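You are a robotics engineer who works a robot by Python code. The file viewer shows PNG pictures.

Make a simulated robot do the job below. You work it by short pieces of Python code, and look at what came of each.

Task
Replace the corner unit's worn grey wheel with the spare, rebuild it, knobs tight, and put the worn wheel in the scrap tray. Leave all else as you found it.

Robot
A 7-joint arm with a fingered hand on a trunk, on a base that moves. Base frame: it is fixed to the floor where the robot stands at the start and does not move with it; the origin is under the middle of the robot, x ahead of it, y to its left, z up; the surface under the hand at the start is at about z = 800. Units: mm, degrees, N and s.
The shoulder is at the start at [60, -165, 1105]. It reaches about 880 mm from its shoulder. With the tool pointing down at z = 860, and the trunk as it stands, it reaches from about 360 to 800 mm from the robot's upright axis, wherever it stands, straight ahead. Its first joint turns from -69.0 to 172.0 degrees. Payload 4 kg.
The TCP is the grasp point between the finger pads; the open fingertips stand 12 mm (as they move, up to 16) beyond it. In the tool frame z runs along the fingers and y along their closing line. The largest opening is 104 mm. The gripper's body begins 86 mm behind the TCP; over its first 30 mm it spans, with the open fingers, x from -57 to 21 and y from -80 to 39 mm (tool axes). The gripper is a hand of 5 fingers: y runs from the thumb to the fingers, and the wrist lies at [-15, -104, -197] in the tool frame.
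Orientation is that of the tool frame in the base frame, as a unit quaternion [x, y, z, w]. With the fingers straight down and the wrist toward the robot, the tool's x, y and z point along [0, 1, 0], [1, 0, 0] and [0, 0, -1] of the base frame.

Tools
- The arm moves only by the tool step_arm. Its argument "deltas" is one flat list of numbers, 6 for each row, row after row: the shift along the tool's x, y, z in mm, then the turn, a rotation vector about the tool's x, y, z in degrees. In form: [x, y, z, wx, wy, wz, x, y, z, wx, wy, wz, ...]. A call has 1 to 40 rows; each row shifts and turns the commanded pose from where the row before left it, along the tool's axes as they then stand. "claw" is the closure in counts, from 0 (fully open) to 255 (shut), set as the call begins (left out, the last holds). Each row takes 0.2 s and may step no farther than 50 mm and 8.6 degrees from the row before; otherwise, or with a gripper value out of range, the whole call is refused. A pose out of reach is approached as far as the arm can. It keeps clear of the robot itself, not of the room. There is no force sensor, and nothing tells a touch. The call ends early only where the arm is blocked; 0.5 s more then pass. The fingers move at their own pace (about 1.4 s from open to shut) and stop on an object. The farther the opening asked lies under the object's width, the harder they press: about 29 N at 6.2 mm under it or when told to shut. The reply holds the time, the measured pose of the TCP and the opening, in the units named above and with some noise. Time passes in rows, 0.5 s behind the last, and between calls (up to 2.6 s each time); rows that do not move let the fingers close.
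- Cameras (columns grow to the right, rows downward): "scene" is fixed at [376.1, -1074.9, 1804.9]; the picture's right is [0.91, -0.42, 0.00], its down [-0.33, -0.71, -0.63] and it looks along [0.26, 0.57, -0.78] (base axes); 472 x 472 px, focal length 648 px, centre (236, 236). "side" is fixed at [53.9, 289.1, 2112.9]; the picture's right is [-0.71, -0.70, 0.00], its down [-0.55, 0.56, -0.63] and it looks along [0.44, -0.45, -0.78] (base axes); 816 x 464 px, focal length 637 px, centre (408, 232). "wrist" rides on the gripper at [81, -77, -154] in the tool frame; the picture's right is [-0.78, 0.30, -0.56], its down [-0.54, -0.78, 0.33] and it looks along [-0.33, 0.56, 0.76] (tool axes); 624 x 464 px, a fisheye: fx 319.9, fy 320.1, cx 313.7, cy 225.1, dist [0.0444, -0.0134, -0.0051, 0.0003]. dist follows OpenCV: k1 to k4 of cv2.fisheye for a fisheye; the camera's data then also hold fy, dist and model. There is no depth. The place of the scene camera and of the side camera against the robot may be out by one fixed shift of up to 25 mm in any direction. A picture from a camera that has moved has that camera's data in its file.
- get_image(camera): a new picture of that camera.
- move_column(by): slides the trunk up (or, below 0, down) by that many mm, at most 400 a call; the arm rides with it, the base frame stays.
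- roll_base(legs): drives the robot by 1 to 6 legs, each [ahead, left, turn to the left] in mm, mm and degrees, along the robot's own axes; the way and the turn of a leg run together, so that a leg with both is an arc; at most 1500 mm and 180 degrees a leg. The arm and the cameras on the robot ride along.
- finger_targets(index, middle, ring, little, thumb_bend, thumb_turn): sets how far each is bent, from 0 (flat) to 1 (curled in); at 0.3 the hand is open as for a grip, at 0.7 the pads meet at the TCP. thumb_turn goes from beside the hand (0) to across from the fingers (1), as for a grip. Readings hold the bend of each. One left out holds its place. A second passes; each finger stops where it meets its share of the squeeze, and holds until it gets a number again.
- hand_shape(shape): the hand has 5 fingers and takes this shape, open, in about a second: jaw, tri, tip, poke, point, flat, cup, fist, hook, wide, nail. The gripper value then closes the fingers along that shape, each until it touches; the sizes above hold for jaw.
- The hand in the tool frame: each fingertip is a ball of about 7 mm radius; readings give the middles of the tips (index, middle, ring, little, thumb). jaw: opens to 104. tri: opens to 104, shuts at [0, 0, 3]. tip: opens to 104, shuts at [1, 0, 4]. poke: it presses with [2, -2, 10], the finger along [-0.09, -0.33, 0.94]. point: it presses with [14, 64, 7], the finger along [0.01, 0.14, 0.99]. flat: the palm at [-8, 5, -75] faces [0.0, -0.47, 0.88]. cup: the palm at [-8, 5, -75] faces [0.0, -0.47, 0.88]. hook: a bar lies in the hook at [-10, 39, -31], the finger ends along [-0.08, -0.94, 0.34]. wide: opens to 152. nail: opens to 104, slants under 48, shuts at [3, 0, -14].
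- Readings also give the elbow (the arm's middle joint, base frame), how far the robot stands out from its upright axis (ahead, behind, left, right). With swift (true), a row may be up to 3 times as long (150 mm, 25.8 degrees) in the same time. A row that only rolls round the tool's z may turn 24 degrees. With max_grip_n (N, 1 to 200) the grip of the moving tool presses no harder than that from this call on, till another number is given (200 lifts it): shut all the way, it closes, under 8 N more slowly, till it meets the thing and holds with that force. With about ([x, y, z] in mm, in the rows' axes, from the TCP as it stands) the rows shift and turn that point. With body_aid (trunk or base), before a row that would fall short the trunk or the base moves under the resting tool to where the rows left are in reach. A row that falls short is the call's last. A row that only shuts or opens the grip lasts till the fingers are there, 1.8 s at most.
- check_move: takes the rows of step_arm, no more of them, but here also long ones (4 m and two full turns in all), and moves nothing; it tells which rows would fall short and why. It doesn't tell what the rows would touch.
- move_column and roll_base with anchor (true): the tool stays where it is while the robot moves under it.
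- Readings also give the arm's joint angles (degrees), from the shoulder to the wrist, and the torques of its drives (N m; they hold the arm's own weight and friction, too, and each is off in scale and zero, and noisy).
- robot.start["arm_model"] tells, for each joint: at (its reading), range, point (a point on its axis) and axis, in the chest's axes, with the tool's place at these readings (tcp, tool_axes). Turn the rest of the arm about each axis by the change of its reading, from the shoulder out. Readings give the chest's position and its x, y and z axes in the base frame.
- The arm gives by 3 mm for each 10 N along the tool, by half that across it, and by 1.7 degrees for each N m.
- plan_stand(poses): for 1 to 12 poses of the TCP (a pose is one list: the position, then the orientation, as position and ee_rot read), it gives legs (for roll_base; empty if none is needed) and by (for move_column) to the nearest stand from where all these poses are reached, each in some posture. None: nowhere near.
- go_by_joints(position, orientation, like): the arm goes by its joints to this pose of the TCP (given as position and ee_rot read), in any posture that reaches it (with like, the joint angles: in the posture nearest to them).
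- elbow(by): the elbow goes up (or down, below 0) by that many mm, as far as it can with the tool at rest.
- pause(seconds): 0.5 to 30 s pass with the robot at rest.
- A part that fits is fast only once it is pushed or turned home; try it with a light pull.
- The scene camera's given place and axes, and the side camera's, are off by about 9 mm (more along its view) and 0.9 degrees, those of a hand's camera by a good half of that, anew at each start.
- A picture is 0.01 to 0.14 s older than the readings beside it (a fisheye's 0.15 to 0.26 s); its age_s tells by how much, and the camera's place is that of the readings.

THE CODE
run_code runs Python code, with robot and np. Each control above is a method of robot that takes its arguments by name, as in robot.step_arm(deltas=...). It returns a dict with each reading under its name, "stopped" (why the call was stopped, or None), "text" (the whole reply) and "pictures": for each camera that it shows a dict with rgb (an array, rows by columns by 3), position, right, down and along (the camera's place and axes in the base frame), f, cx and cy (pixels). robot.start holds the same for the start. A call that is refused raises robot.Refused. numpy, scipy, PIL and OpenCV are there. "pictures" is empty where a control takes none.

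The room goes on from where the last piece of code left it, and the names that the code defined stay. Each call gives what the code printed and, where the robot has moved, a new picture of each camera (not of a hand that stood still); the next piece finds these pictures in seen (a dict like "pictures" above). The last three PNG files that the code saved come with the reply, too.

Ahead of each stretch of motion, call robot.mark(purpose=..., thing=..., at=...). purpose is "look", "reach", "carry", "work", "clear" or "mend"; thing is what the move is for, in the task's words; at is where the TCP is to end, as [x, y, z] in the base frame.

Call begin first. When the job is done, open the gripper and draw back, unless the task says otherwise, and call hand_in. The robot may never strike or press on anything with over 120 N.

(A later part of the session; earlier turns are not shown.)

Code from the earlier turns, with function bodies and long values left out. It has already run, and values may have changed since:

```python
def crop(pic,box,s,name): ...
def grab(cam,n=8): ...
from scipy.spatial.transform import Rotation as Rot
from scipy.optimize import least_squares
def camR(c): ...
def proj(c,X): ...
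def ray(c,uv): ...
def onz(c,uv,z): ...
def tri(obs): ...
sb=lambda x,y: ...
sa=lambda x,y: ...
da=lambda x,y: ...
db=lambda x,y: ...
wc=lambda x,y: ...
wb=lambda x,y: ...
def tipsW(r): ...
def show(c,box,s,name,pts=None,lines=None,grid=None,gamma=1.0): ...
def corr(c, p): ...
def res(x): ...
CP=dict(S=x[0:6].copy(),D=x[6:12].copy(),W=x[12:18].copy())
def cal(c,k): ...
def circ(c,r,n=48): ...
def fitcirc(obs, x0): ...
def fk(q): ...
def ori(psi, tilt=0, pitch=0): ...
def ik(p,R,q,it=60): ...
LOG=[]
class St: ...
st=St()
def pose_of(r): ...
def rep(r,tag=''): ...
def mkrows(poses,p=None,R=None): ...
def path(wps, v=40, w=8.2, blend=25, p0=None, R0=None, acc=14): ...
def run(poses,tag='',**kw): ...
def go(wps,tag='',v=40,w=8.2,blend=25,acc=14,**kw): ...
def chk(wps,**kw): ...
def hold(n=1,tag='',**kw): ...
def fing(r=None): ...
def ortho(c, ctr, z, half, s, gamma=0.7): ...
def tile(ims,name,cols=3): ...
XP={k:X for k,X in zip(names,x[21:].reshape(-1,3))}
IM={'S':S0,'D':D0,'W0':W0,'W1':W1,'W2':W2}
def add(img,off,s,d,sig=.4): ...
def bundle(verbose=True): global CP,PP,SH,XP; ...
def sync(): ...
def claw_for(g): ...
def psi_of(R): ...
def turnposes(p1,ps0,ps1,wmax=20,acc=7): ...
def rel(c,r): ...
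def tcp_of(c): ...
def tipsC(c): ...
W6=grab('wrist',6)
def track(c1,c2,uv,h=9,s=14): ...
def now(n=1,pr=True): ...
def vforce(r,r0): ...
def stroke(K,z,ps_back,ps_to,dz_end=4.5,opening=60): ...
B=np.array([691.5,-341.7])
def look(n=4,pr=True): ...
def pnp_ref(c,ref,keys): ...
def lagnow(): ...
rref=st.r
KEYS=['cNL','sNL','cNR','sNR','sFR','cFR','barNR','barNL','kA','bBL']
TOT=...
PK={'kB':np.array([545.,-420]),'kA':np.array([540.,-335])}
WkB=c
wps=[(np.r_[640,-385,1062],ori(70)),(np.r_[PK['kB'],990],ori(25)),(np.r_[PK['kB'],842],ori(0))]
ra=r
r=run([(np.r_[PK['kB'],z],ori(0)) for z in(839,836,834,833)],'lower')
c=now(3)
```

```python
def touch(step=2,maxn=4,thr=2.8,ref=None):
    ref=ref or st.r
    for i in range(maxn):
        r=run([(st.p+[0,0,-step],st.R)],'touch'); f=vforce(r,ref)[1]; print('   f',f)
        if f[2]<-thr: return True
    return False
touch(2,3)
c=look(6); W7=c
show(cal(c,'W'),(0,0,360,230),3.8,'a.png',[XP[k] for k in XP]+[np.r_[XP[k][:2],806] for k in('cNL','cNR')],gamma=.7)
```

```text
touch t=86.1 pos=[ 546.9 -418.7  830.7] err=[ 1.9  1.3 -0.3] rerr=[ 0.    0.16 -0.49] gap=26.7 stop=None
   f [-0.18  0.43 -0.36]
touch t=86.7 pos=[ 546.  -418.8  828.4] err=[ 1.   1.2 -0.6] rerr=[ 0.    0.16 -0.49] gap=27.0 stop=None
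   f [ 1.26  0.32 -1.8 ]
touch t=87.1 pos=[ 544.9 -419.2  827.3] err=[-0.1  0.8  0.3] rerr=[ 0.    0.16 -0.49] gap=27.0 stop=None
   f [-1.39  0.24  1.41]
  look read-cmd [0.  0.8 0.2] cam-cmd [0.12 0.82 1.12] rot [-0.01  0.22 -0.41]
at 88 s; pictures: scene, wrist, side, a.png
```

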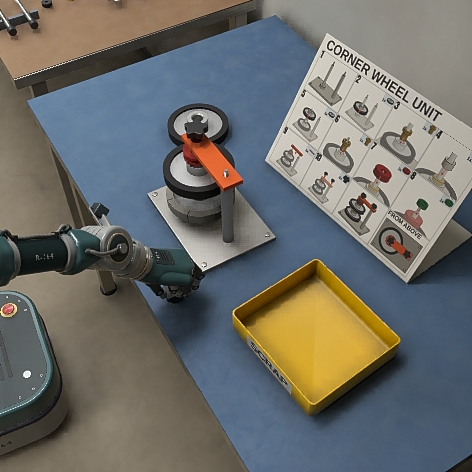

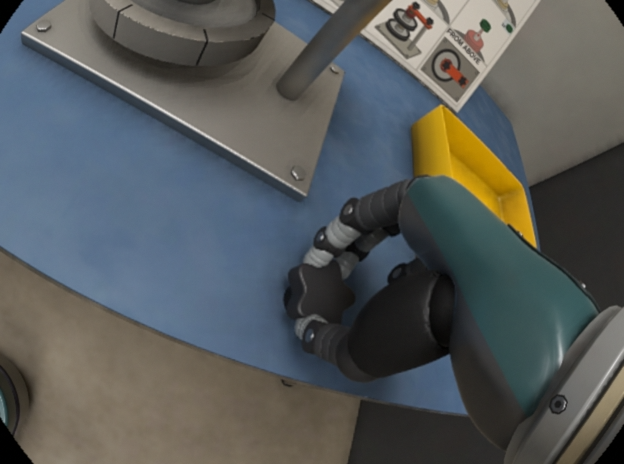

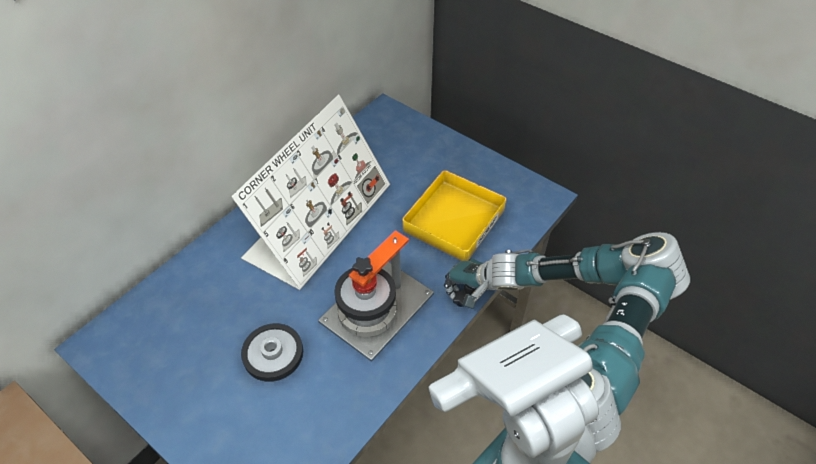

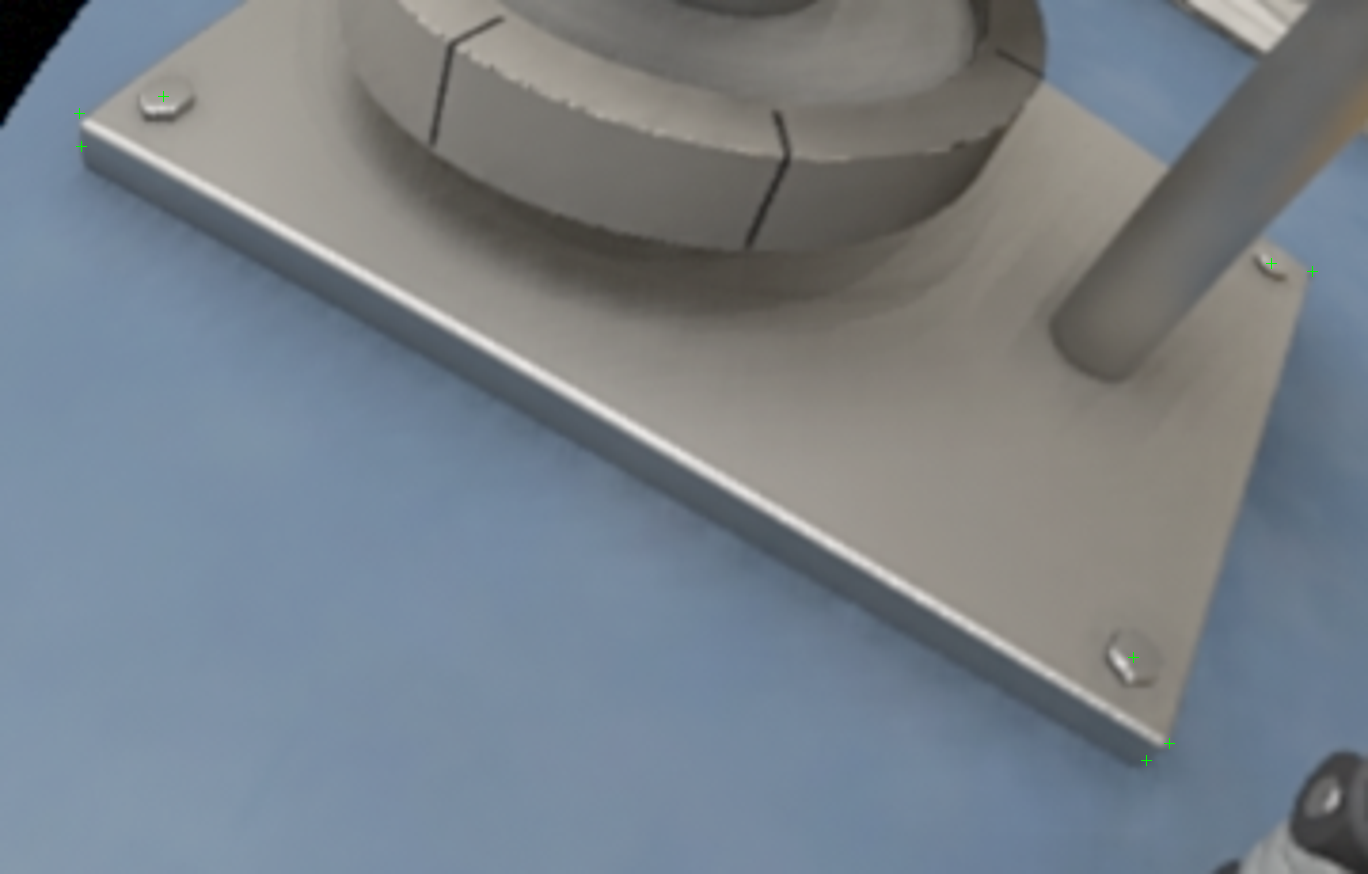

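```python
IM['W7']=W7
add('W7',(0,0),3.8,dict(cNL=(84,121),sNL=(166,96),cNR=(1166,742),sNR=(1136,655),cFR=(1309,271),sFR=(1271,262)))
add('W7',(0,0),1,dict(bBR=(457.5,112.5)),1)
bundle()
w7=corr(W7,CP['W']+PP['W7'])
for k,uv in(('cNL',(84,163)),('cNR',(1140,770))):
    s=least_squares(lambda z:proj(w7,np.r_[XP[k][:2],z[0]])[0]-np.array(uv)/3.8,[800]); print(k,s.x,s.fun)
tile([show(k,(260,230,380,350),5,'a.png',gamma=.5) for k in(WkB,W7)],'a.png')
for l in LOG[-6:]: print(l[0],l[4][2],l[6])
```

```text
{'S': array([ 1.05,  0.46,  6.99,  0.42, -0.33,  0.41]), 'D': array([  2.75,  -1.72, -10.33,   0.34,   0.17,   0.07]), 'W': array([-3.96, -4.78,  6.74,  0.38,  0.03, -0.63])} [ -3.07 -11.5    6.86] 56.07390485539469 sdW [0.54 0.56 0.98 0.11 0.13 0.15]
{'W0': array([ 0.29, -0.32, -0.15,  0.07,  0.06, -0.06]), 'W1': array([-0.31,  0.02,  0.15,  0.04, -0.18, -0.01]), 'W2': array([ 0.14, -0.2 ,  0.16,  0.11,  0.08,  0.05]), 'W4': array([-0.41,  0.14,  0.09, -0.03, -0.07, -0.05]), 'W3': array([ 0.04, -0.01,  0.06, -0.  ,  0.  , -0.01]), 'W6': array([ 0.16,  0.08,  0.14, -0.12,  0.12,  0.01]), 'W7': array([ 0.12,  0.21, -0.39, -0.04, -0.03,  0.05])}
bBL [ 859.04 -168.31  806.49] [1.22 1.23 1.62]
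bBR [ 953.44 -577.28  807.03] [1.68 1.62 1.66]
bTL [1004.08 -134.05 1065.66] [2.07 1.83 1.92]
bTR [1099.42 -542.   1065.93] [4.03 3.19 2.12]
barFL [ 697.37 -206.    990.87] [0.96 0.9  0.99]
barFR [ 713.21 -364.79  990.69] [0.54 0.64 0.89]
barNL [ 658.35 -208.88  990.81] [0.82 0.86 0.87]
barNR [ 674.04 -368.31  990.69] [0.62 0.6  1.2 ]
bfoot [1042.87 -126.1   805.95] [3.35 1.94 2.46]
cFL [ 754.51 -140.87  813.22] [0.94 0.93 1.  ]
cFR [ 778.7  -376.69  813.17] [0.76 0.73 0.99]
cNL [ 588.42 -157.83  813.06] [0.8  0.73 0.96]
cNR [ 612.59 -393.69  813.  ] [0.55 0.53 0.96]
kA [ 681.35 -232.7  1018.48] [0.6  0.73 0.85]
kB [ 691.64 -341.49 1019.75] [0.51 0.58 0.92]
sFL [ 744.3  -153.73  814.71] [0.9  0.86 0.98]
sFR [ 765.8  -365.73  814.8 ] [0.67 0.68 0.96]
sNL [ 601.32 -168.11  814.85] [0.77 0.72 0.93]
sNR [ 623.45 -380.64  814.85] [0.56 0.53 0.95]
spare [765.09 -11.36 841.47] [1.54 1.19 1.76]
tab [ 552.72 -917.31  805.69] [2.76 4.54 2.53]
bad sFL W0 [ 0.72 -0.98]
bad barNL W1 [ 0.12 -1.01]
known [ 1.08 -0.1  -0.28 -0.39  0.49  0.17  0.34  0.65 -0.31 -0.45 -0.21  1.37  0.08  0.99 -0.71 -1.32 -1.2   0.87 -0.09 -0.3   0.57 -1.46  0.23  0.55]
cNL [802.1] [ 0.46 -0.03]
cNR [802.31] [-1.05 -1.43]
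carry 842.0 [9.4, 7.54, 7.55, 0.68, -0.14, 0.57, -0.12]
lower 833.0 [8.48, 7.96, 6.87, 0.63, -0.26, 0.69, -0.06]
touch 831.0 [8.4, 7.42, 6.94, 1.02, -0.19, 0.53, -0.09]
touch 829.0 [8.58, 7.09, 6.65, 0.64, -0.19, 0.66, -0.09]
touch 827.0 [8.77, 8.07, 6.83, 1.15, -0.25, 0.51, -0.03]
look 827.0 [8.68, 7.5, 6.69, 0.82, -0.18, 0.65, -0.04]
at 88 s; pictures: a.png
```

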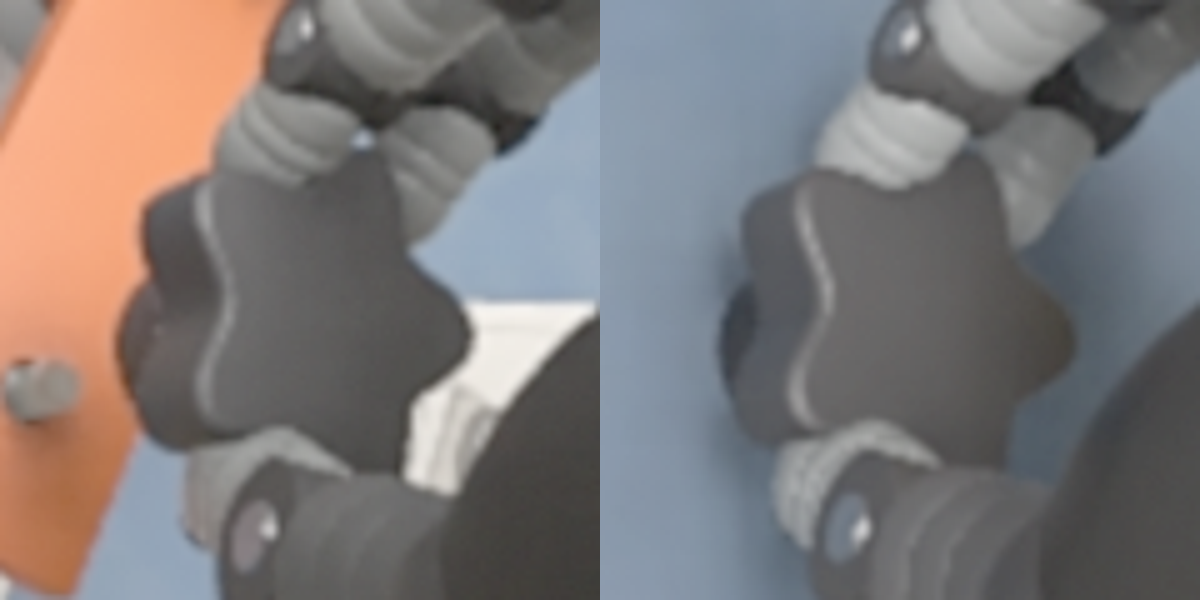

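```python
ref=st.r; touch(1.5,1); fing(); ZT=802.5; PKZ={'kB':st.p[2]}
robot.mark(purpose='clear',thing='knob from the post',at=[545,-420,880])
r=hold(1,'open',claw=claw_for(62)); c=now(3); WkBp=c
A=XP['kA'][:2].copy()
w6=corr(W6,CP['W']+PP['W6'])
tile([ortho(corr(IM[k],CP['W']+PP[k]),A,1019.5,35,6) for k in('W0','W1','W2','W6')]+[ortho(cal(c,'W'),PK['kB'],ZT+29,35,6)],'a.png')
```

```text
touch t=88.0 pos=[ 547.  -419.4  826. ] err=[2.  0.6 0.5] rerr=[-0.16  0.16 -0.49] gap=27.8 stop=None
   f [ 1.89 -0.45 -4.16]
 bend [0.62, 0.57, 1.0, 1.0, 0.61, 1.0] tips [[8.1, 17.5, 3.6], [-9.3, 24.8, 3.8], [-25.4, -3.3, -66.4], [-36.5, -5.1, -71.2], [0.1, -18.2, 2.5]] tq [7.61, 6.82, 6.05, 0.25, -0.2, 0.49, -0.11] q [60.9, 81.1, -98.0, 97.1, 46.0, -22.6, 47.7]
open t=89.8 pos=[ 544.9 -419.4  824.4] err=[-0.1  0.6 -1.1] rerr=[-0.16  0.16 -0.49] gap=64.0 stop=None
  true [ 545.57 -418.45  826.24] true-cmd [0.57 1.55 0.74] rot [-0.1   0.31 -0.36]
at 90 s; pictures: scene, wrist, side, a.png
```

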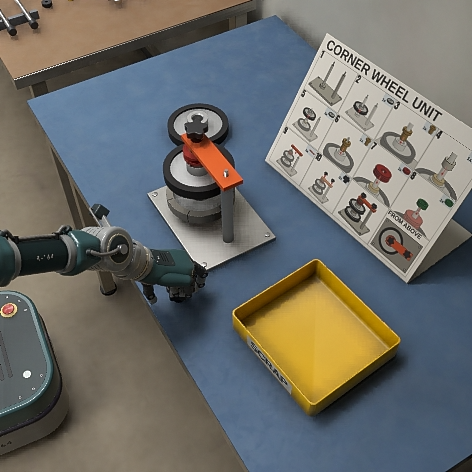

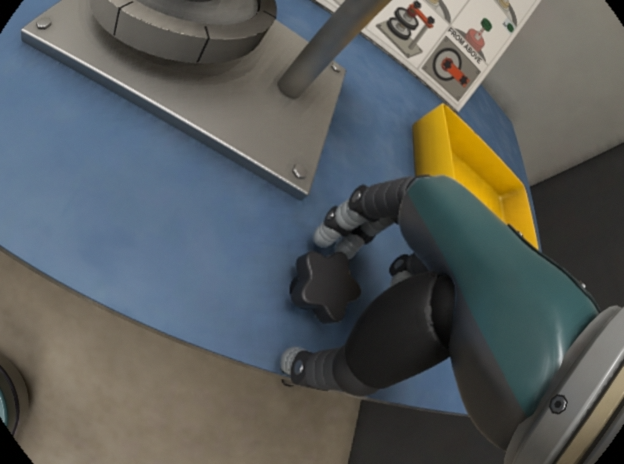

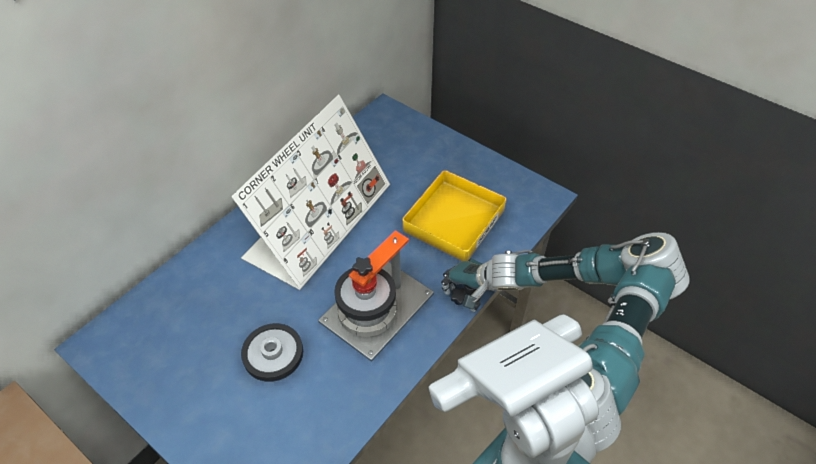

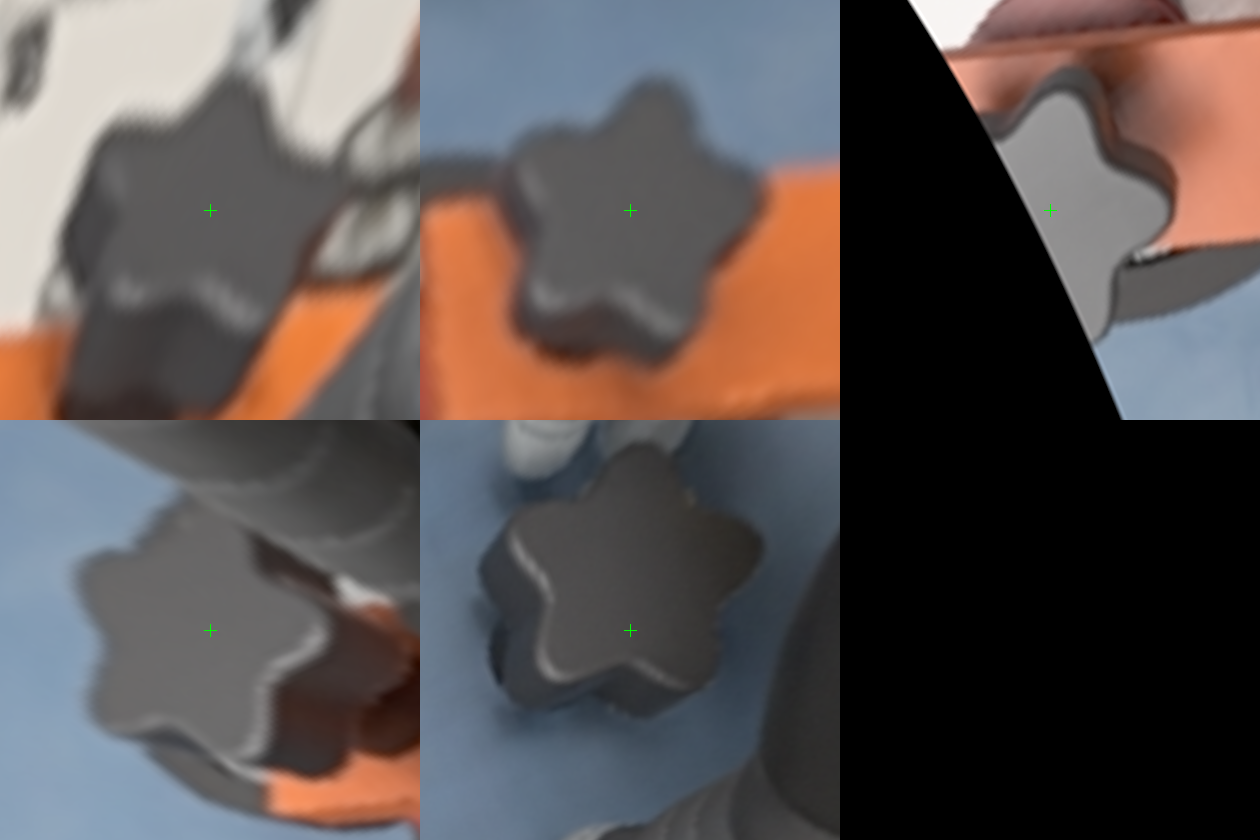

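```python
robot.mark(purpose='reach',thing='knob on the shaft',at=[681,-233,1018])
A=np.array([681.0,-232.3])
wps=[(st.p+[6,0,40],ori(0),20),(np.r_[575,-370,1075],ori(-45)),(np.r_[A,1075],ori(-80)),(np.r_[A,1040],ori(-83),25),(np.r_[A,1018],ori(-83),15)]
chk(wps)
r=go(wps,'toA',blend=22,claw=claw_for(66)); c=look(4); W8=c
print(robot.check_move(deltas=[0,0,0,0,0,-10]*24)['text'][:200])
show(cal(c,'W'),(200,170,440,410),4,'a.png',[np.r_[A,1019.6]]+list(tipsC(c)),gamma=.6)
```

```text
17 every row is in reach
fingertips at the last pose, as now bent (base frame): [[695.0, -268.0, 1013.0], [678.0, -270.0, 1013.0], [657.0, -228.0, 1073.0], [646.0, -227.0, 1079.0], [678.0, -193.0, 1014.0]]
toA t=93.6 pos=[ 683.4 -230.6 1017.2] err=[ 2.4  1.7 -0.8] rerr=[-0.12  0.11 -0.23] gap=67.1 stop=None
  look read-cmd [ 2.5  1.4 -0.6] cam-cmd [2.53 0.84 0.33] rot [-0.03  0.14 -0.18]
every row is in reach
fingertips at the last pose, as now bent (base frame): [[643.0, -223.0, 1013.0], [650.0, -208.0, 1013.0], [699.0, -212.0, 1072.0], [705.0, -202.0, 1079.0], [721.0, -247.0, 1014.0
at 94 s; pictures: scene, wrist, side, a.png
```

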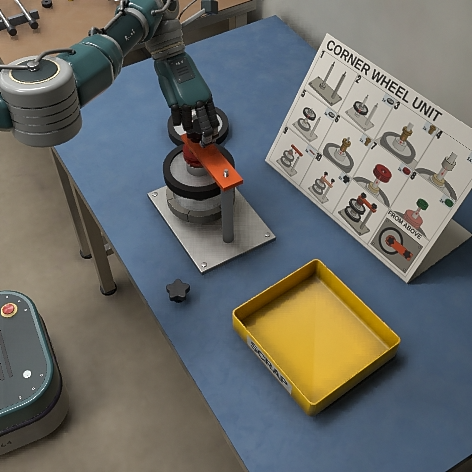

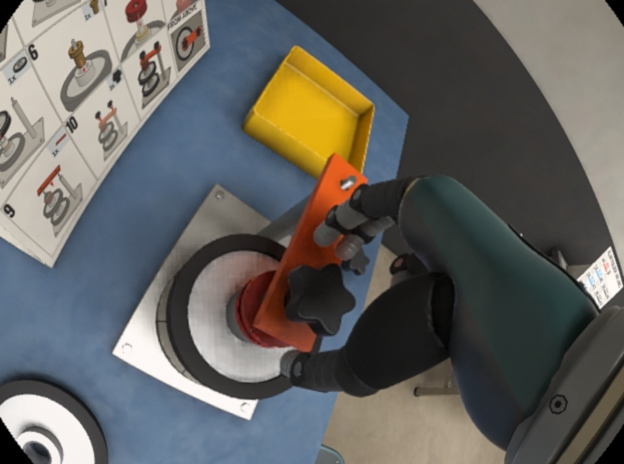

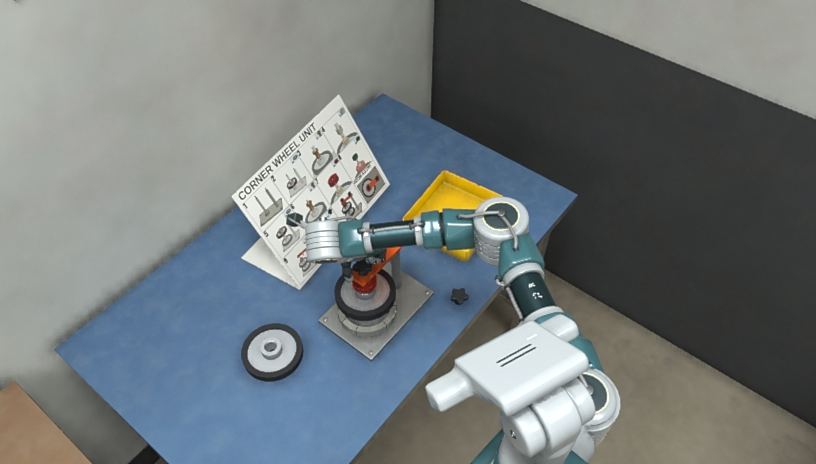

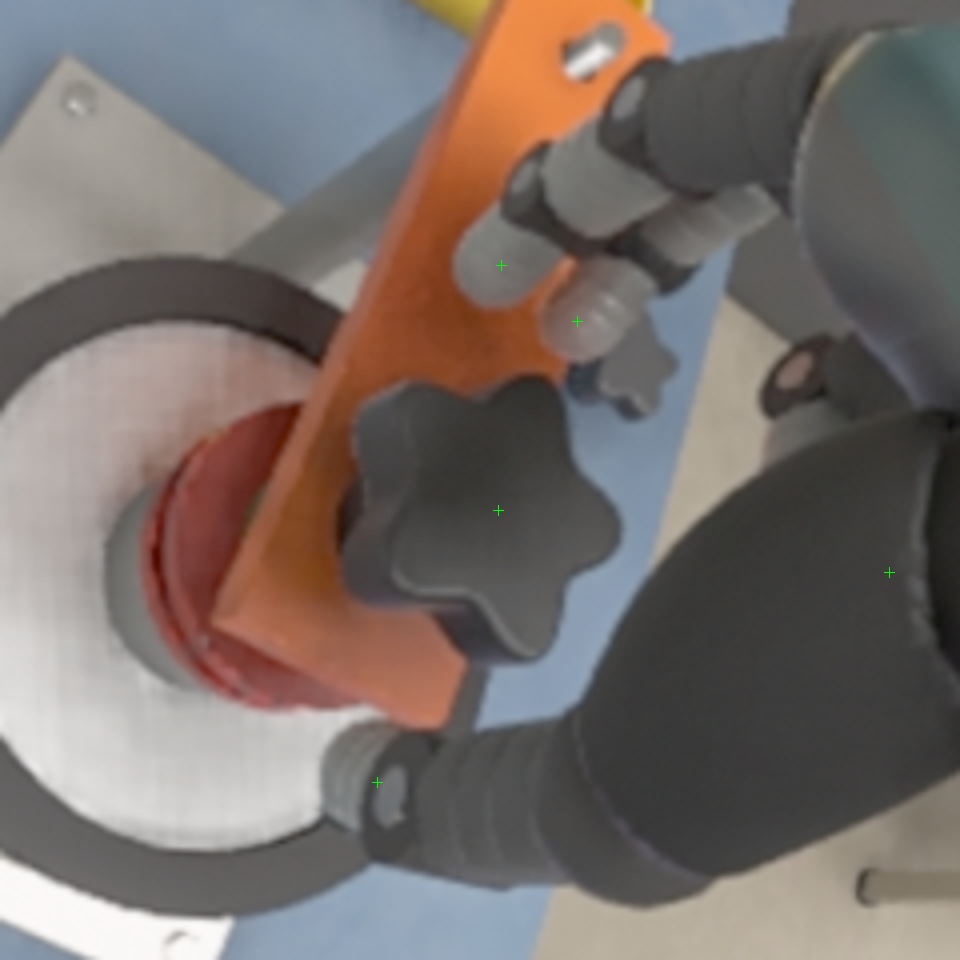

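```python
robot.mark(purpose='work',thing='knob on the shaft',at=[681,-232,1018])
st.p=st.p+[1.5,.7,0]
r=run([(np.r_[A,1018],ori(-83))],'centre'); r=hold(1,'grip',claw=255); fing()
ps=turnposes(np.r_[A,1021],-83,116,wmax=20,acc=5); r=run(ps,'turn'); fing(); TOT=199; print(lagnow())
for i in range(3):
    z=1018+1.25*TOT/360
    r=stroke(A,z,-100,116,dz_end=5.5); TOT+=216; lg=lagnow(); print('TOT',TOT,'lag',lg)
    if lg<2.3 or r['stopped']: break
```

```text
centre t=94.7 pos=[ 682.1 -232.2 1017.2] err=[ 1.1  0.1 -0.8] rerr=[-0.01  0.11 -0.23] gap=67.1 stop=None
grip t=97.2 pos=[ 680.7 -231.5 1016.8] err=[-0.3  0.8 -1.2] rerr=[-0.01  0.23 -0.12] gap=27.6 stop=None
 bend [0.61, 0.57, 0.99, 1.0, 0.6, 1.0] tips [[9.9, 18.8, 2.6], [-9.6, 24.2, 3.8], [-24.9, -6.7, -62.7], [-36.3, -7.8, -67.7], [0.1, -20.2, 3.6]] tq [19.51, 1.77, 6.9, -0.63, -1.19, -0.66, 0.01] q [90.5, 35.4, -97.4, 82.4, 62.5, -106.9, 127.5]
turn t=100.5 pos=[ 682.  -232.6 1017.4] err=[ 1.  -0.3 -3.6] rerr=[-0.03  0.11 -0.71] gap=24.9 stop=None
 bend [0.61, 0.58, 1.0, 1.0, 0.6, 1.0] tips [[9.9, 18.8, 2.6], [-9.6, 24.2, 3.8], [-24.5, -4.5, -66.0], [-37.0, -5.9, -69.0], [-0.2, -18.8, 2.3]] tq [21.93, -0.05, 6.67, 0.8, 1.28, 0.24, -0.2] q [85.1, 35.8, -86.0, 44.6, 121.8, -98.2, -104.6]
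2.8529041390734164
back t=104.7 pos=[ 681.6 -233.6 1018.8] err=[ 0.6  -1.3   0.11] rerr=[-0.12 -0.1  -0.33] gap=60.2 stop=None
grip t=106.7 pos=[ 681.8 -233.5 1018.5] err=[ 0.8  -1.2  -0.19] rerr=[-0.24 -0.09  0.02] gap=27.2 stop=None
 bend [0.62, 0.57, 0.98, 1.0, 0.58, 1.0] tips [[9.2, 16.7, 3.1], [-8.2, 23.8, 3.3], [-24.3, -6.6, -60.8], [-35.5, -7.2, -65.7], [1.1, -21.9, 3.2]] tq [19.54, 0.56, 6.37, -1.38, -0.54, -0.53, -0.17] q [96.1, 30.1, -106.5, 73.4, 75.7, -108.0, 140.5]
turn t=110.1 pos=[ 680.8 -233.8 1018.7] err=[-0.2  -1.5  -5.49] rerr=[ 0.22  0.05 -0.12] gap=25.1 stop=None
 bend [0.61, 0.57, 1.0, 1.0, 0.59, 1.0] tips [[8.7, 18.2, 3.8], [-8.2, 23.8, 3.3], [-25.4, -4.4, -64.8], [-37.3, -5.0, -70.9], [0.8, -19.5, 2.6]] tq [24.33, 2.23, 7.03, -1.07, 0.63, 0.02, -0.15] q [87.9, 36.0, -91.4, 44.7, 126.2, -97.6, -105.6]
TOT 415 lag 3.9998708546506805
back t=114.5 pos=[ 680.7 -233.1 1019.4] err=[-0.3  -0.8  -0.04] rerr=[ 0.11 -0.01 -0.55] gap=60.2 stop=None
grip t=116.5 pos=[ 680.7 -233.  1019.1] err=[-0.3  -0.7  -0.34] rerr=[ 0.23 -0.02 -0.44] gap=30.5 stop=None
 bend [0.59, 0.59, 0.99, 1.0, 0.58, 1.0] tips [[9.2, 21.6, 3.3], [-9.6, 21.8, 3.4], [-24.7, -6.8, -60.7], [-36.3, -6.9, -67.4], [0.5, -21.7, 3.0]] tq [19.11, -0.99, 6.58, -0.86, -0.43, -0.45, -0.12] q [96.5, 30.2, -107.1, 73.6, 76.5, -107.7, 140.9]
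turn t=119.7 pos=[ 682.  -233.1 1019.7] err=[ 1.   -0.8  -5.24] rerr=[-0.01 -0.47 -0.35] gap=24.4 stop=None
 bend [0.61, 0.58, 1.0, 1.0, 0.59, 1.0] tips [[10.3, 18.9, 2.9], [-8.9, 23.3, 4.6], [-25.7, -4.8, -64.5], [-36.4, -6.3, -70.5], [0.8, -19.0, 2.4]] tq [23.36, 2.19, 7.03, -0.88, 0.74, 0.18, -0.13] q [87.3, 36.2, -90.8, 45.3, 125.4, -96.8, -105.5]
TOT 631 lag 4.210591668963502
back t=123.9 pos=[ 681.7 -233.3 1019.9] err=[ 0.7  -1.   -0.29] rerr=[ 0.24  0.09 -0.44] gap=60.2 stop=None
grip t=126.5 pos=[ 681.5 -231.7 1020.1] err=[ 0.5   0.6  -0.09] rerr=[ 0.35  0.08 -0.1 ] gap=25.0 stop=None
 bend [0.62, 0.58, 1.0, 1.0, 0.59, 1.0] tips [[10.5, 18.1, 3.6], [-10.4, 22.3, 3.8], [-25.2, -6.0, -63.7], [-36.0, -6.5, -68.7], [0.5, -21.1, 2.8]] tq [19.76, 1.36, 5.63, -1.65, -0.99, -0.86, 0.01] q [97.5, 30.0, -108.3, 73.4, 77.6, -107.1, 140.4]
turn t=129.7 pos=[ 680.4 -233.7 1021.5] err=[-0.6  -1.4  -4.19] rerr=[ 0.17  0.27 -0.46] gap=25.0 stop=None
 bend [0.61, 0.57, 1.0, 1.0, 0.59, 1.0] tips [[9.0, 18.2, 3.8], [-9.5, 23.9, 4.0], [-24.5, -5.2, -65.1], [-37.0, -5.8, -70.1], [-1.5, -19.0, 1.8]] tq [24.31, 1.84, 8.18, -0.94, 1.17, 0.04, -0.14] q [87.3, 36.3, -90.6, 45.2, 125.5, -97.3, -105.1]
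TOT 847 lag 4.34768669054904
at 130 s; pictures: scene, wrist, side
```

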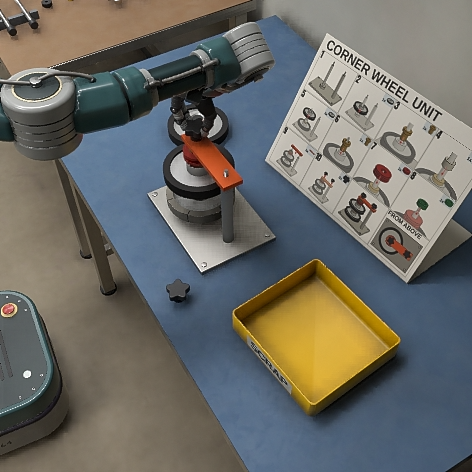

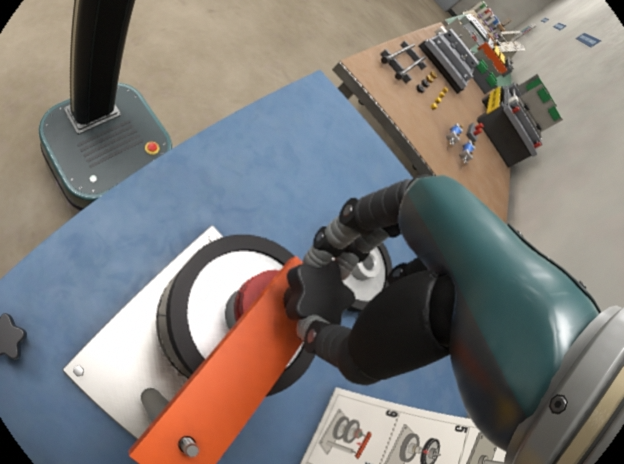

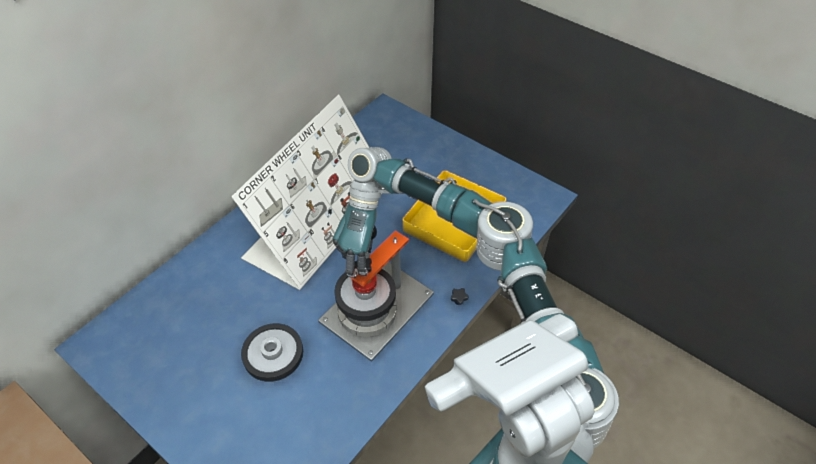

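```python
for i in range(3):
    z=1018+1.25*TOT/360
    r=stroke(A,z,-100,116,dz_end=5.5); TOT+=216; lg=lagnow(); print('TOT',TOT,'lag',lg)
    if lg<2.3 or r['stopped']: break
```

```text
back t=134.1 pos=[ 680.3 -233.9 1019.9] err=[-0.7  -1.6  -1.04] rerr=[ 0.    0.   -0.21] gap=59.5 stop=None
grip t=136.0 pos=[ 681.3 -232.7 1018.9] err=[ 0.3  -0.4  -2.04] rerr=[ 0.    0.   -0.44] gap=30.4 stop=None
 bend [0.59, 0.6, 0.99, 1.0, 0.58, 1.0] tips [[9.4, 20.0, 4.0], [-9.1, 21.2, 2.7], [-25.3, -7.0, -61.1], [-36.2, -7.6, -67.0], [0.1, -22.4, 2.7]] tq [19.34, 0.2, 6.28, -1.42, -0.6, -0.51, -0.09] q [98.0, 29.9, -109.3, 73.6, 78.2, -106.7, 141.0]
turn t=139.3 pos=[ 684.3 -233.4 1022.5] err=[ 3.3  -1.1  -3.94] rerr=[ 0.39 -0.15  0.02] gap=18.6 stop=None
 bend [0.59, 0.62, 1.0, 1.0, 0.6, 1.0] tips [[11.6, 19.7, 4.9], [-10.5, 17.9, 4.6], [-25.2, -4.1, -65.9], [-36.8, -4.8, -70.6], [3.2, -19.4, 3.7]] tq [23.69, 3.16, 6.5, -0.28, 1.01, -1.58, 0.11] q [86.2, 36.1, -87.2, 45.0, 123.2, -98.3, -105.1]
TOT 1063 lag 3.3681940813493156
back t=143.9 pos=[ 680.7 -233.9 1020.7] err=[-0.3  -1.6  -0.99] rerr=[ 0.12  0.1  -0.44] gap=59.9 stop=None
grip t=145.8 pos=[ 681.5 -233.8 1020. ] err=[ 0.5  -1.5  -1.69] rerr=[ 0.11 -0.01 -0.33] gap=26.2 stop=None
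 bend [0.6, 0.6, 0.99, 1.0, 0.58, 1.0] tips [[8.3, 20.0, 3.8], [-10.4, 20.8, 3.0], [-23.8, -6.8, -60.9], [-35.8, -6.4, -67.0], [-0.4, -21.7, 1.7]] tq [19.66, 0.62, 6.18, -1.19, -0.58, -0.64, -0.12] q [97.3, 30.0, -108.6, 73.4, 77.5, -106.8, 140.8]
turn t=149.3 pos=[ 680.6 -233.6 1022.3] err=[-0.4  -1.3  -4.89] rerr=[-0.11 -0.03 -0.23] gap=21.7 stop=None
 bend [0.6, 0.63, 1.0, 1.0, 0.59, 1.0] tips [[8.8, 19.3, 4.0], [-14.2, 16.9, 3.8], [-25.2, -5.5, -65.1], [-37.0, -5.1, -71.2], [-0.8, -19.1, 3.0]] tq [23.98, 1.74, 6.98, -1.59, 0.73, 0.44, -0.21] q [89.0, 36.0, -93.7, 45.0, 127.7, -97.0, -105.7]
TOT 1279 lag 4.268421490401579
back t=154.1 pos=[ 680.8 -233.4 1021.2] err=[-0.2  -1.1  -1.24] rerr=[-0.08  0.35 -0.33] gap=61.3 stop=None
grip t=156.1 pos=[ 681.  -233.8 1021. ] err=[ 0.   -1.5  -1.44] rerr=[-0.2   0.36 -0.33] gap=27.0 stop=None
 bend [0.63, 0.57, 0.98, 0.99, 0.58, 1.0] tips [[8.9, 16.5, 3.2], [-7.6, 24.1, 4.4], [-24.7, -6.9, -60.2], [-35.8, -7.8, -65.7], [0.5, -23.3, 3.1]] tq [19.26, -0.68, 6.43, -0.67, 0.02, -0.53, -0.17] q [97.4, 29.6, -109.3, 73.1, 77.9, -106.6, 140.7]
turn t=160.2 pos=[ 681.4 -233.3 1025.4] err=[ 0.4  -1.   -2.54] rerr=[ 0.11  0.03 -0.82] gap=23.9 stop=None
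 bend [0.63, 0.62, 1.0, 1.0, 0.59, 1.0] tips [[10.1, 16.9, 2.7], [-9.6, 18.8, 2.5], [-24.9, -3.9, -65.7], [-37.2, -5.0, -70.7], [-0.4, -19.7, 2.4]] tq [18.87, 1.02, 5.92, 0.6, 0.92, -0.07, -0.08] q [86.5, 36.1, -87.8, 45.2, 123.5, -98.0, -104.2]
TOT 1495 lag 1.901901066702976
at 160 s; pictures: scene, wrist, side
```

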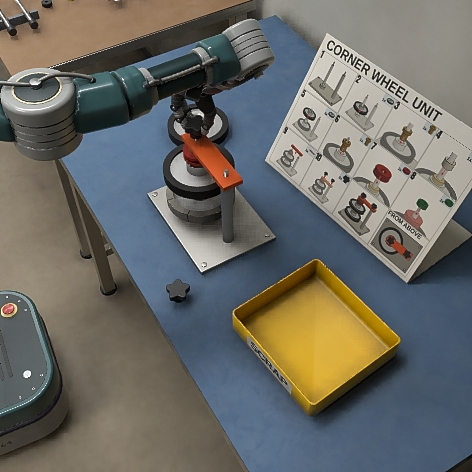

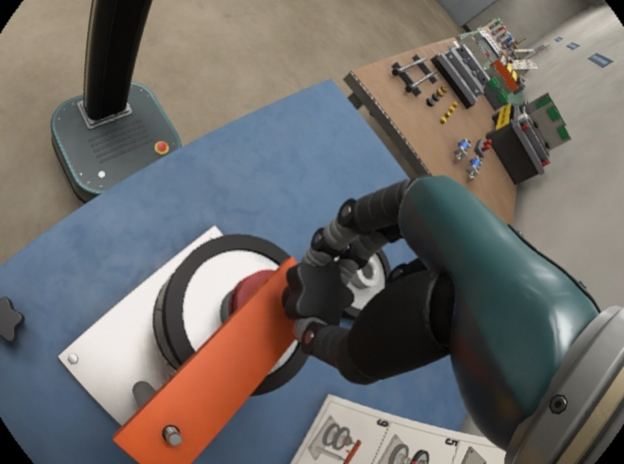

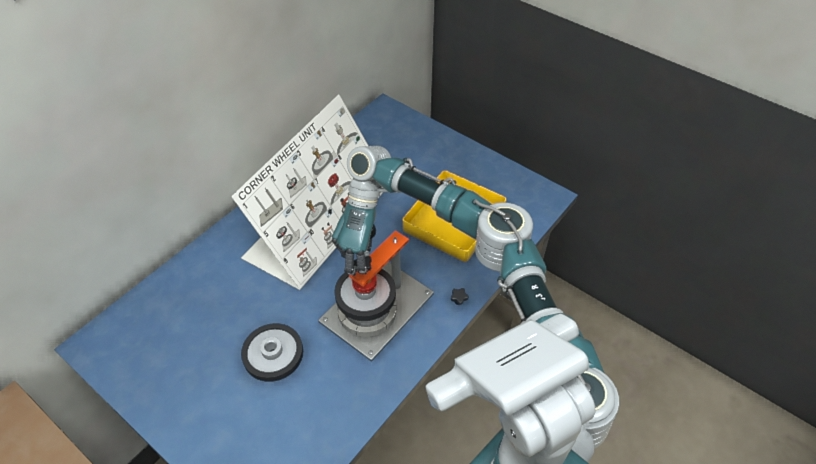

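```python
robot.mark(purpose='carry',thing='knob from the shaft',at=[540,-335,828])
ref=st.r; r=run([(st.p+[0,0,2],st.R),(st.p+[0,0,5],st.R)],'lift'); f=vforce(r,ref)[1]; print(f)
if f[2]<5:
    wps=[(np.r_[A,1066],ori(116),18),(np.r_[590,-295,1066],ori(70)),(np.r_[PK['kA'],990],ori(25)),(np.r_[PK['kA'],850],ori(0)),(np.r_[PK['kA'],829],ori(0),10)]
    r=go(wps,'carry',blend=18,max_grip_n=10); fing(); c=now(3)
    show(c,(220,200,420,400),4,'a.png',gamma=.55)
```

```text
lift t=160.9 pos=[ 682.7 -233.1 1030.3] err=[ 1.7  -0.8  -2.64] rerr=[ 0.11  0.03 -0.82] gap=24.1 stop=None
[ 0.14 -0.2   0.92]
carry t=165.8 pos=[ 538.  -333.6  825.8] err=[-2.   1.4 -3.2] rerr=[-0.08 -0.24 -0.49] gap=23.0 stop=None
 bend [0.62, 0.61, 1.0, 1.0, 0.6, 1.0] tips [[9.4, 16.8, 3.4], [-9.8, 17.8, 3.9], [-24.9, -3.9, -65.7], [-37.2, -5.0, -70.7], [0.5, -19.8, 2.7]] tq [8.56, 5.04, 6.18, 1.77, -0.18, 0.29, -0.17] q [63.5, 77.1, -102.5, 108.4, 26.0, -33.6, 71.0]
  true [ 537.73 -333.02  827.69] true-cmd [-2.27  1.98 -1.31] rot [ 0.07 -0.21 -0.52]
at 166 s; pictures: scene, wrist, side, a.png
```

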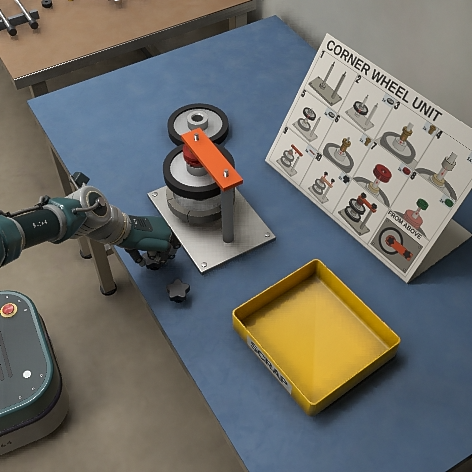

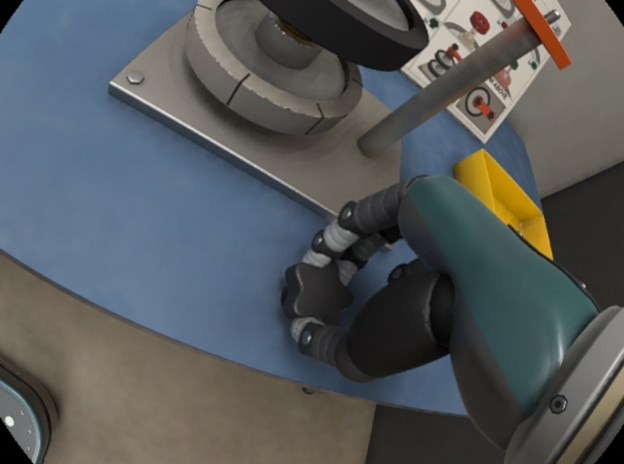

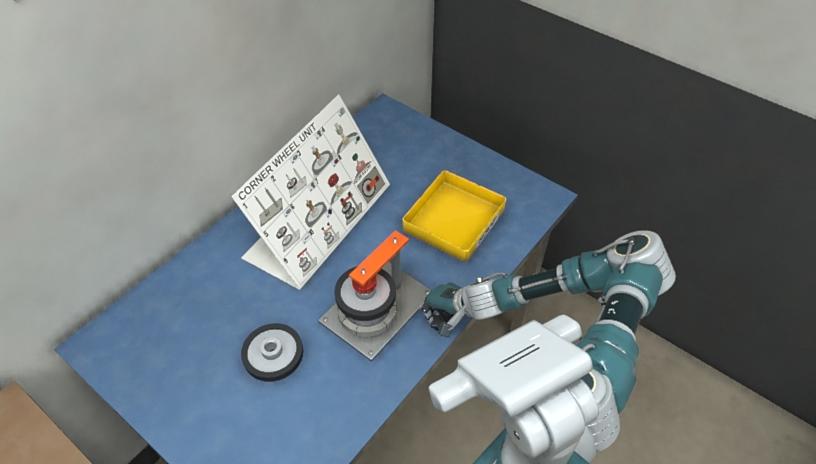

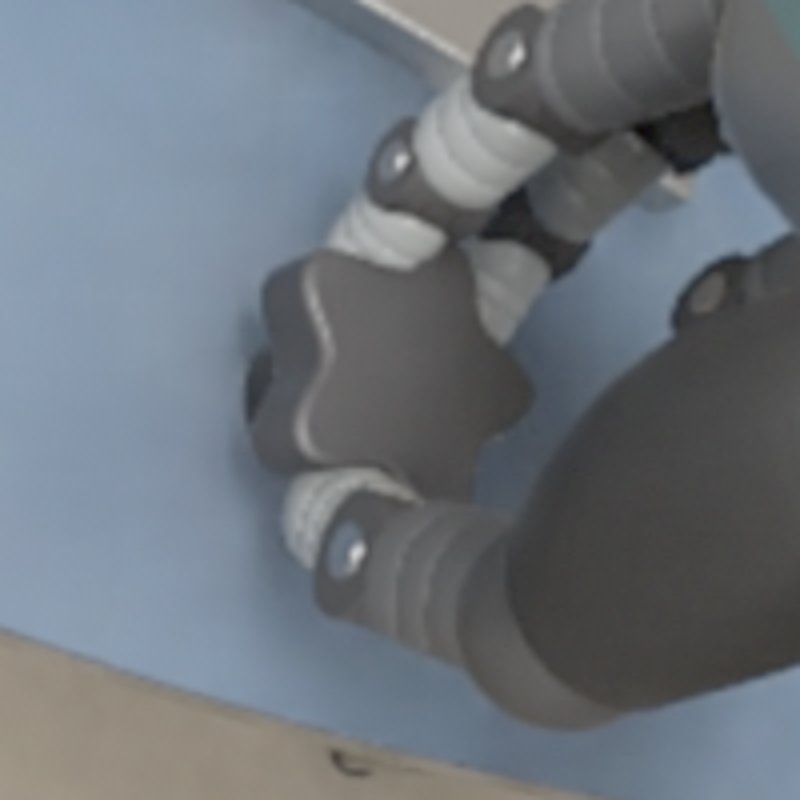

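```python
st.R=Rot.from_rotvec([0,0,np.radians(-.35)]).as_matrix()@st.R
st.p=st.p+[-1.5,1.3,-1.7]
touch(1.5,2); PKZ['kA']=st.p[2]
robot.mark(purpose='clear',thing='knob from the shaft',at=[540,-335,880])
r=hold(1,'open',claw=claw_for(64)); c=look(8); W9=c
show(c,(170,0,450,170),5,'a.png',gamma=.7)
show(c,(440,0,600,150),7,'b.png',gamma=.8)
tile([ortho(cal(c,'W'),PK['kA'],ZT+29,35,6)],'c.png')
```

```text
touch t=166.2 pos=[ 538.2 -333.7  825.7] err=[-0.3  0.  -0.1] rerr=[ 0.08 -0.41 -0.14] gap=23.0 stop=None
   f [ 1.53 -0.45 -3.25]
open t=168.0 pos=[ 539.5 -334.   823.8] err=[ 1.  -0.3 -2. ] rerr=[ 0.08 -0.24 -0.14] gap=68.0 stop=None
  look read-cmd [ 0.9  0.2 -0.5] cam-cmd [-0.45  0.69 -0.26] rot [ 0.06 -0.32 -0.07]
at 169 s; pictures: scene, wrist, side, a.png, b.png, c.png
```

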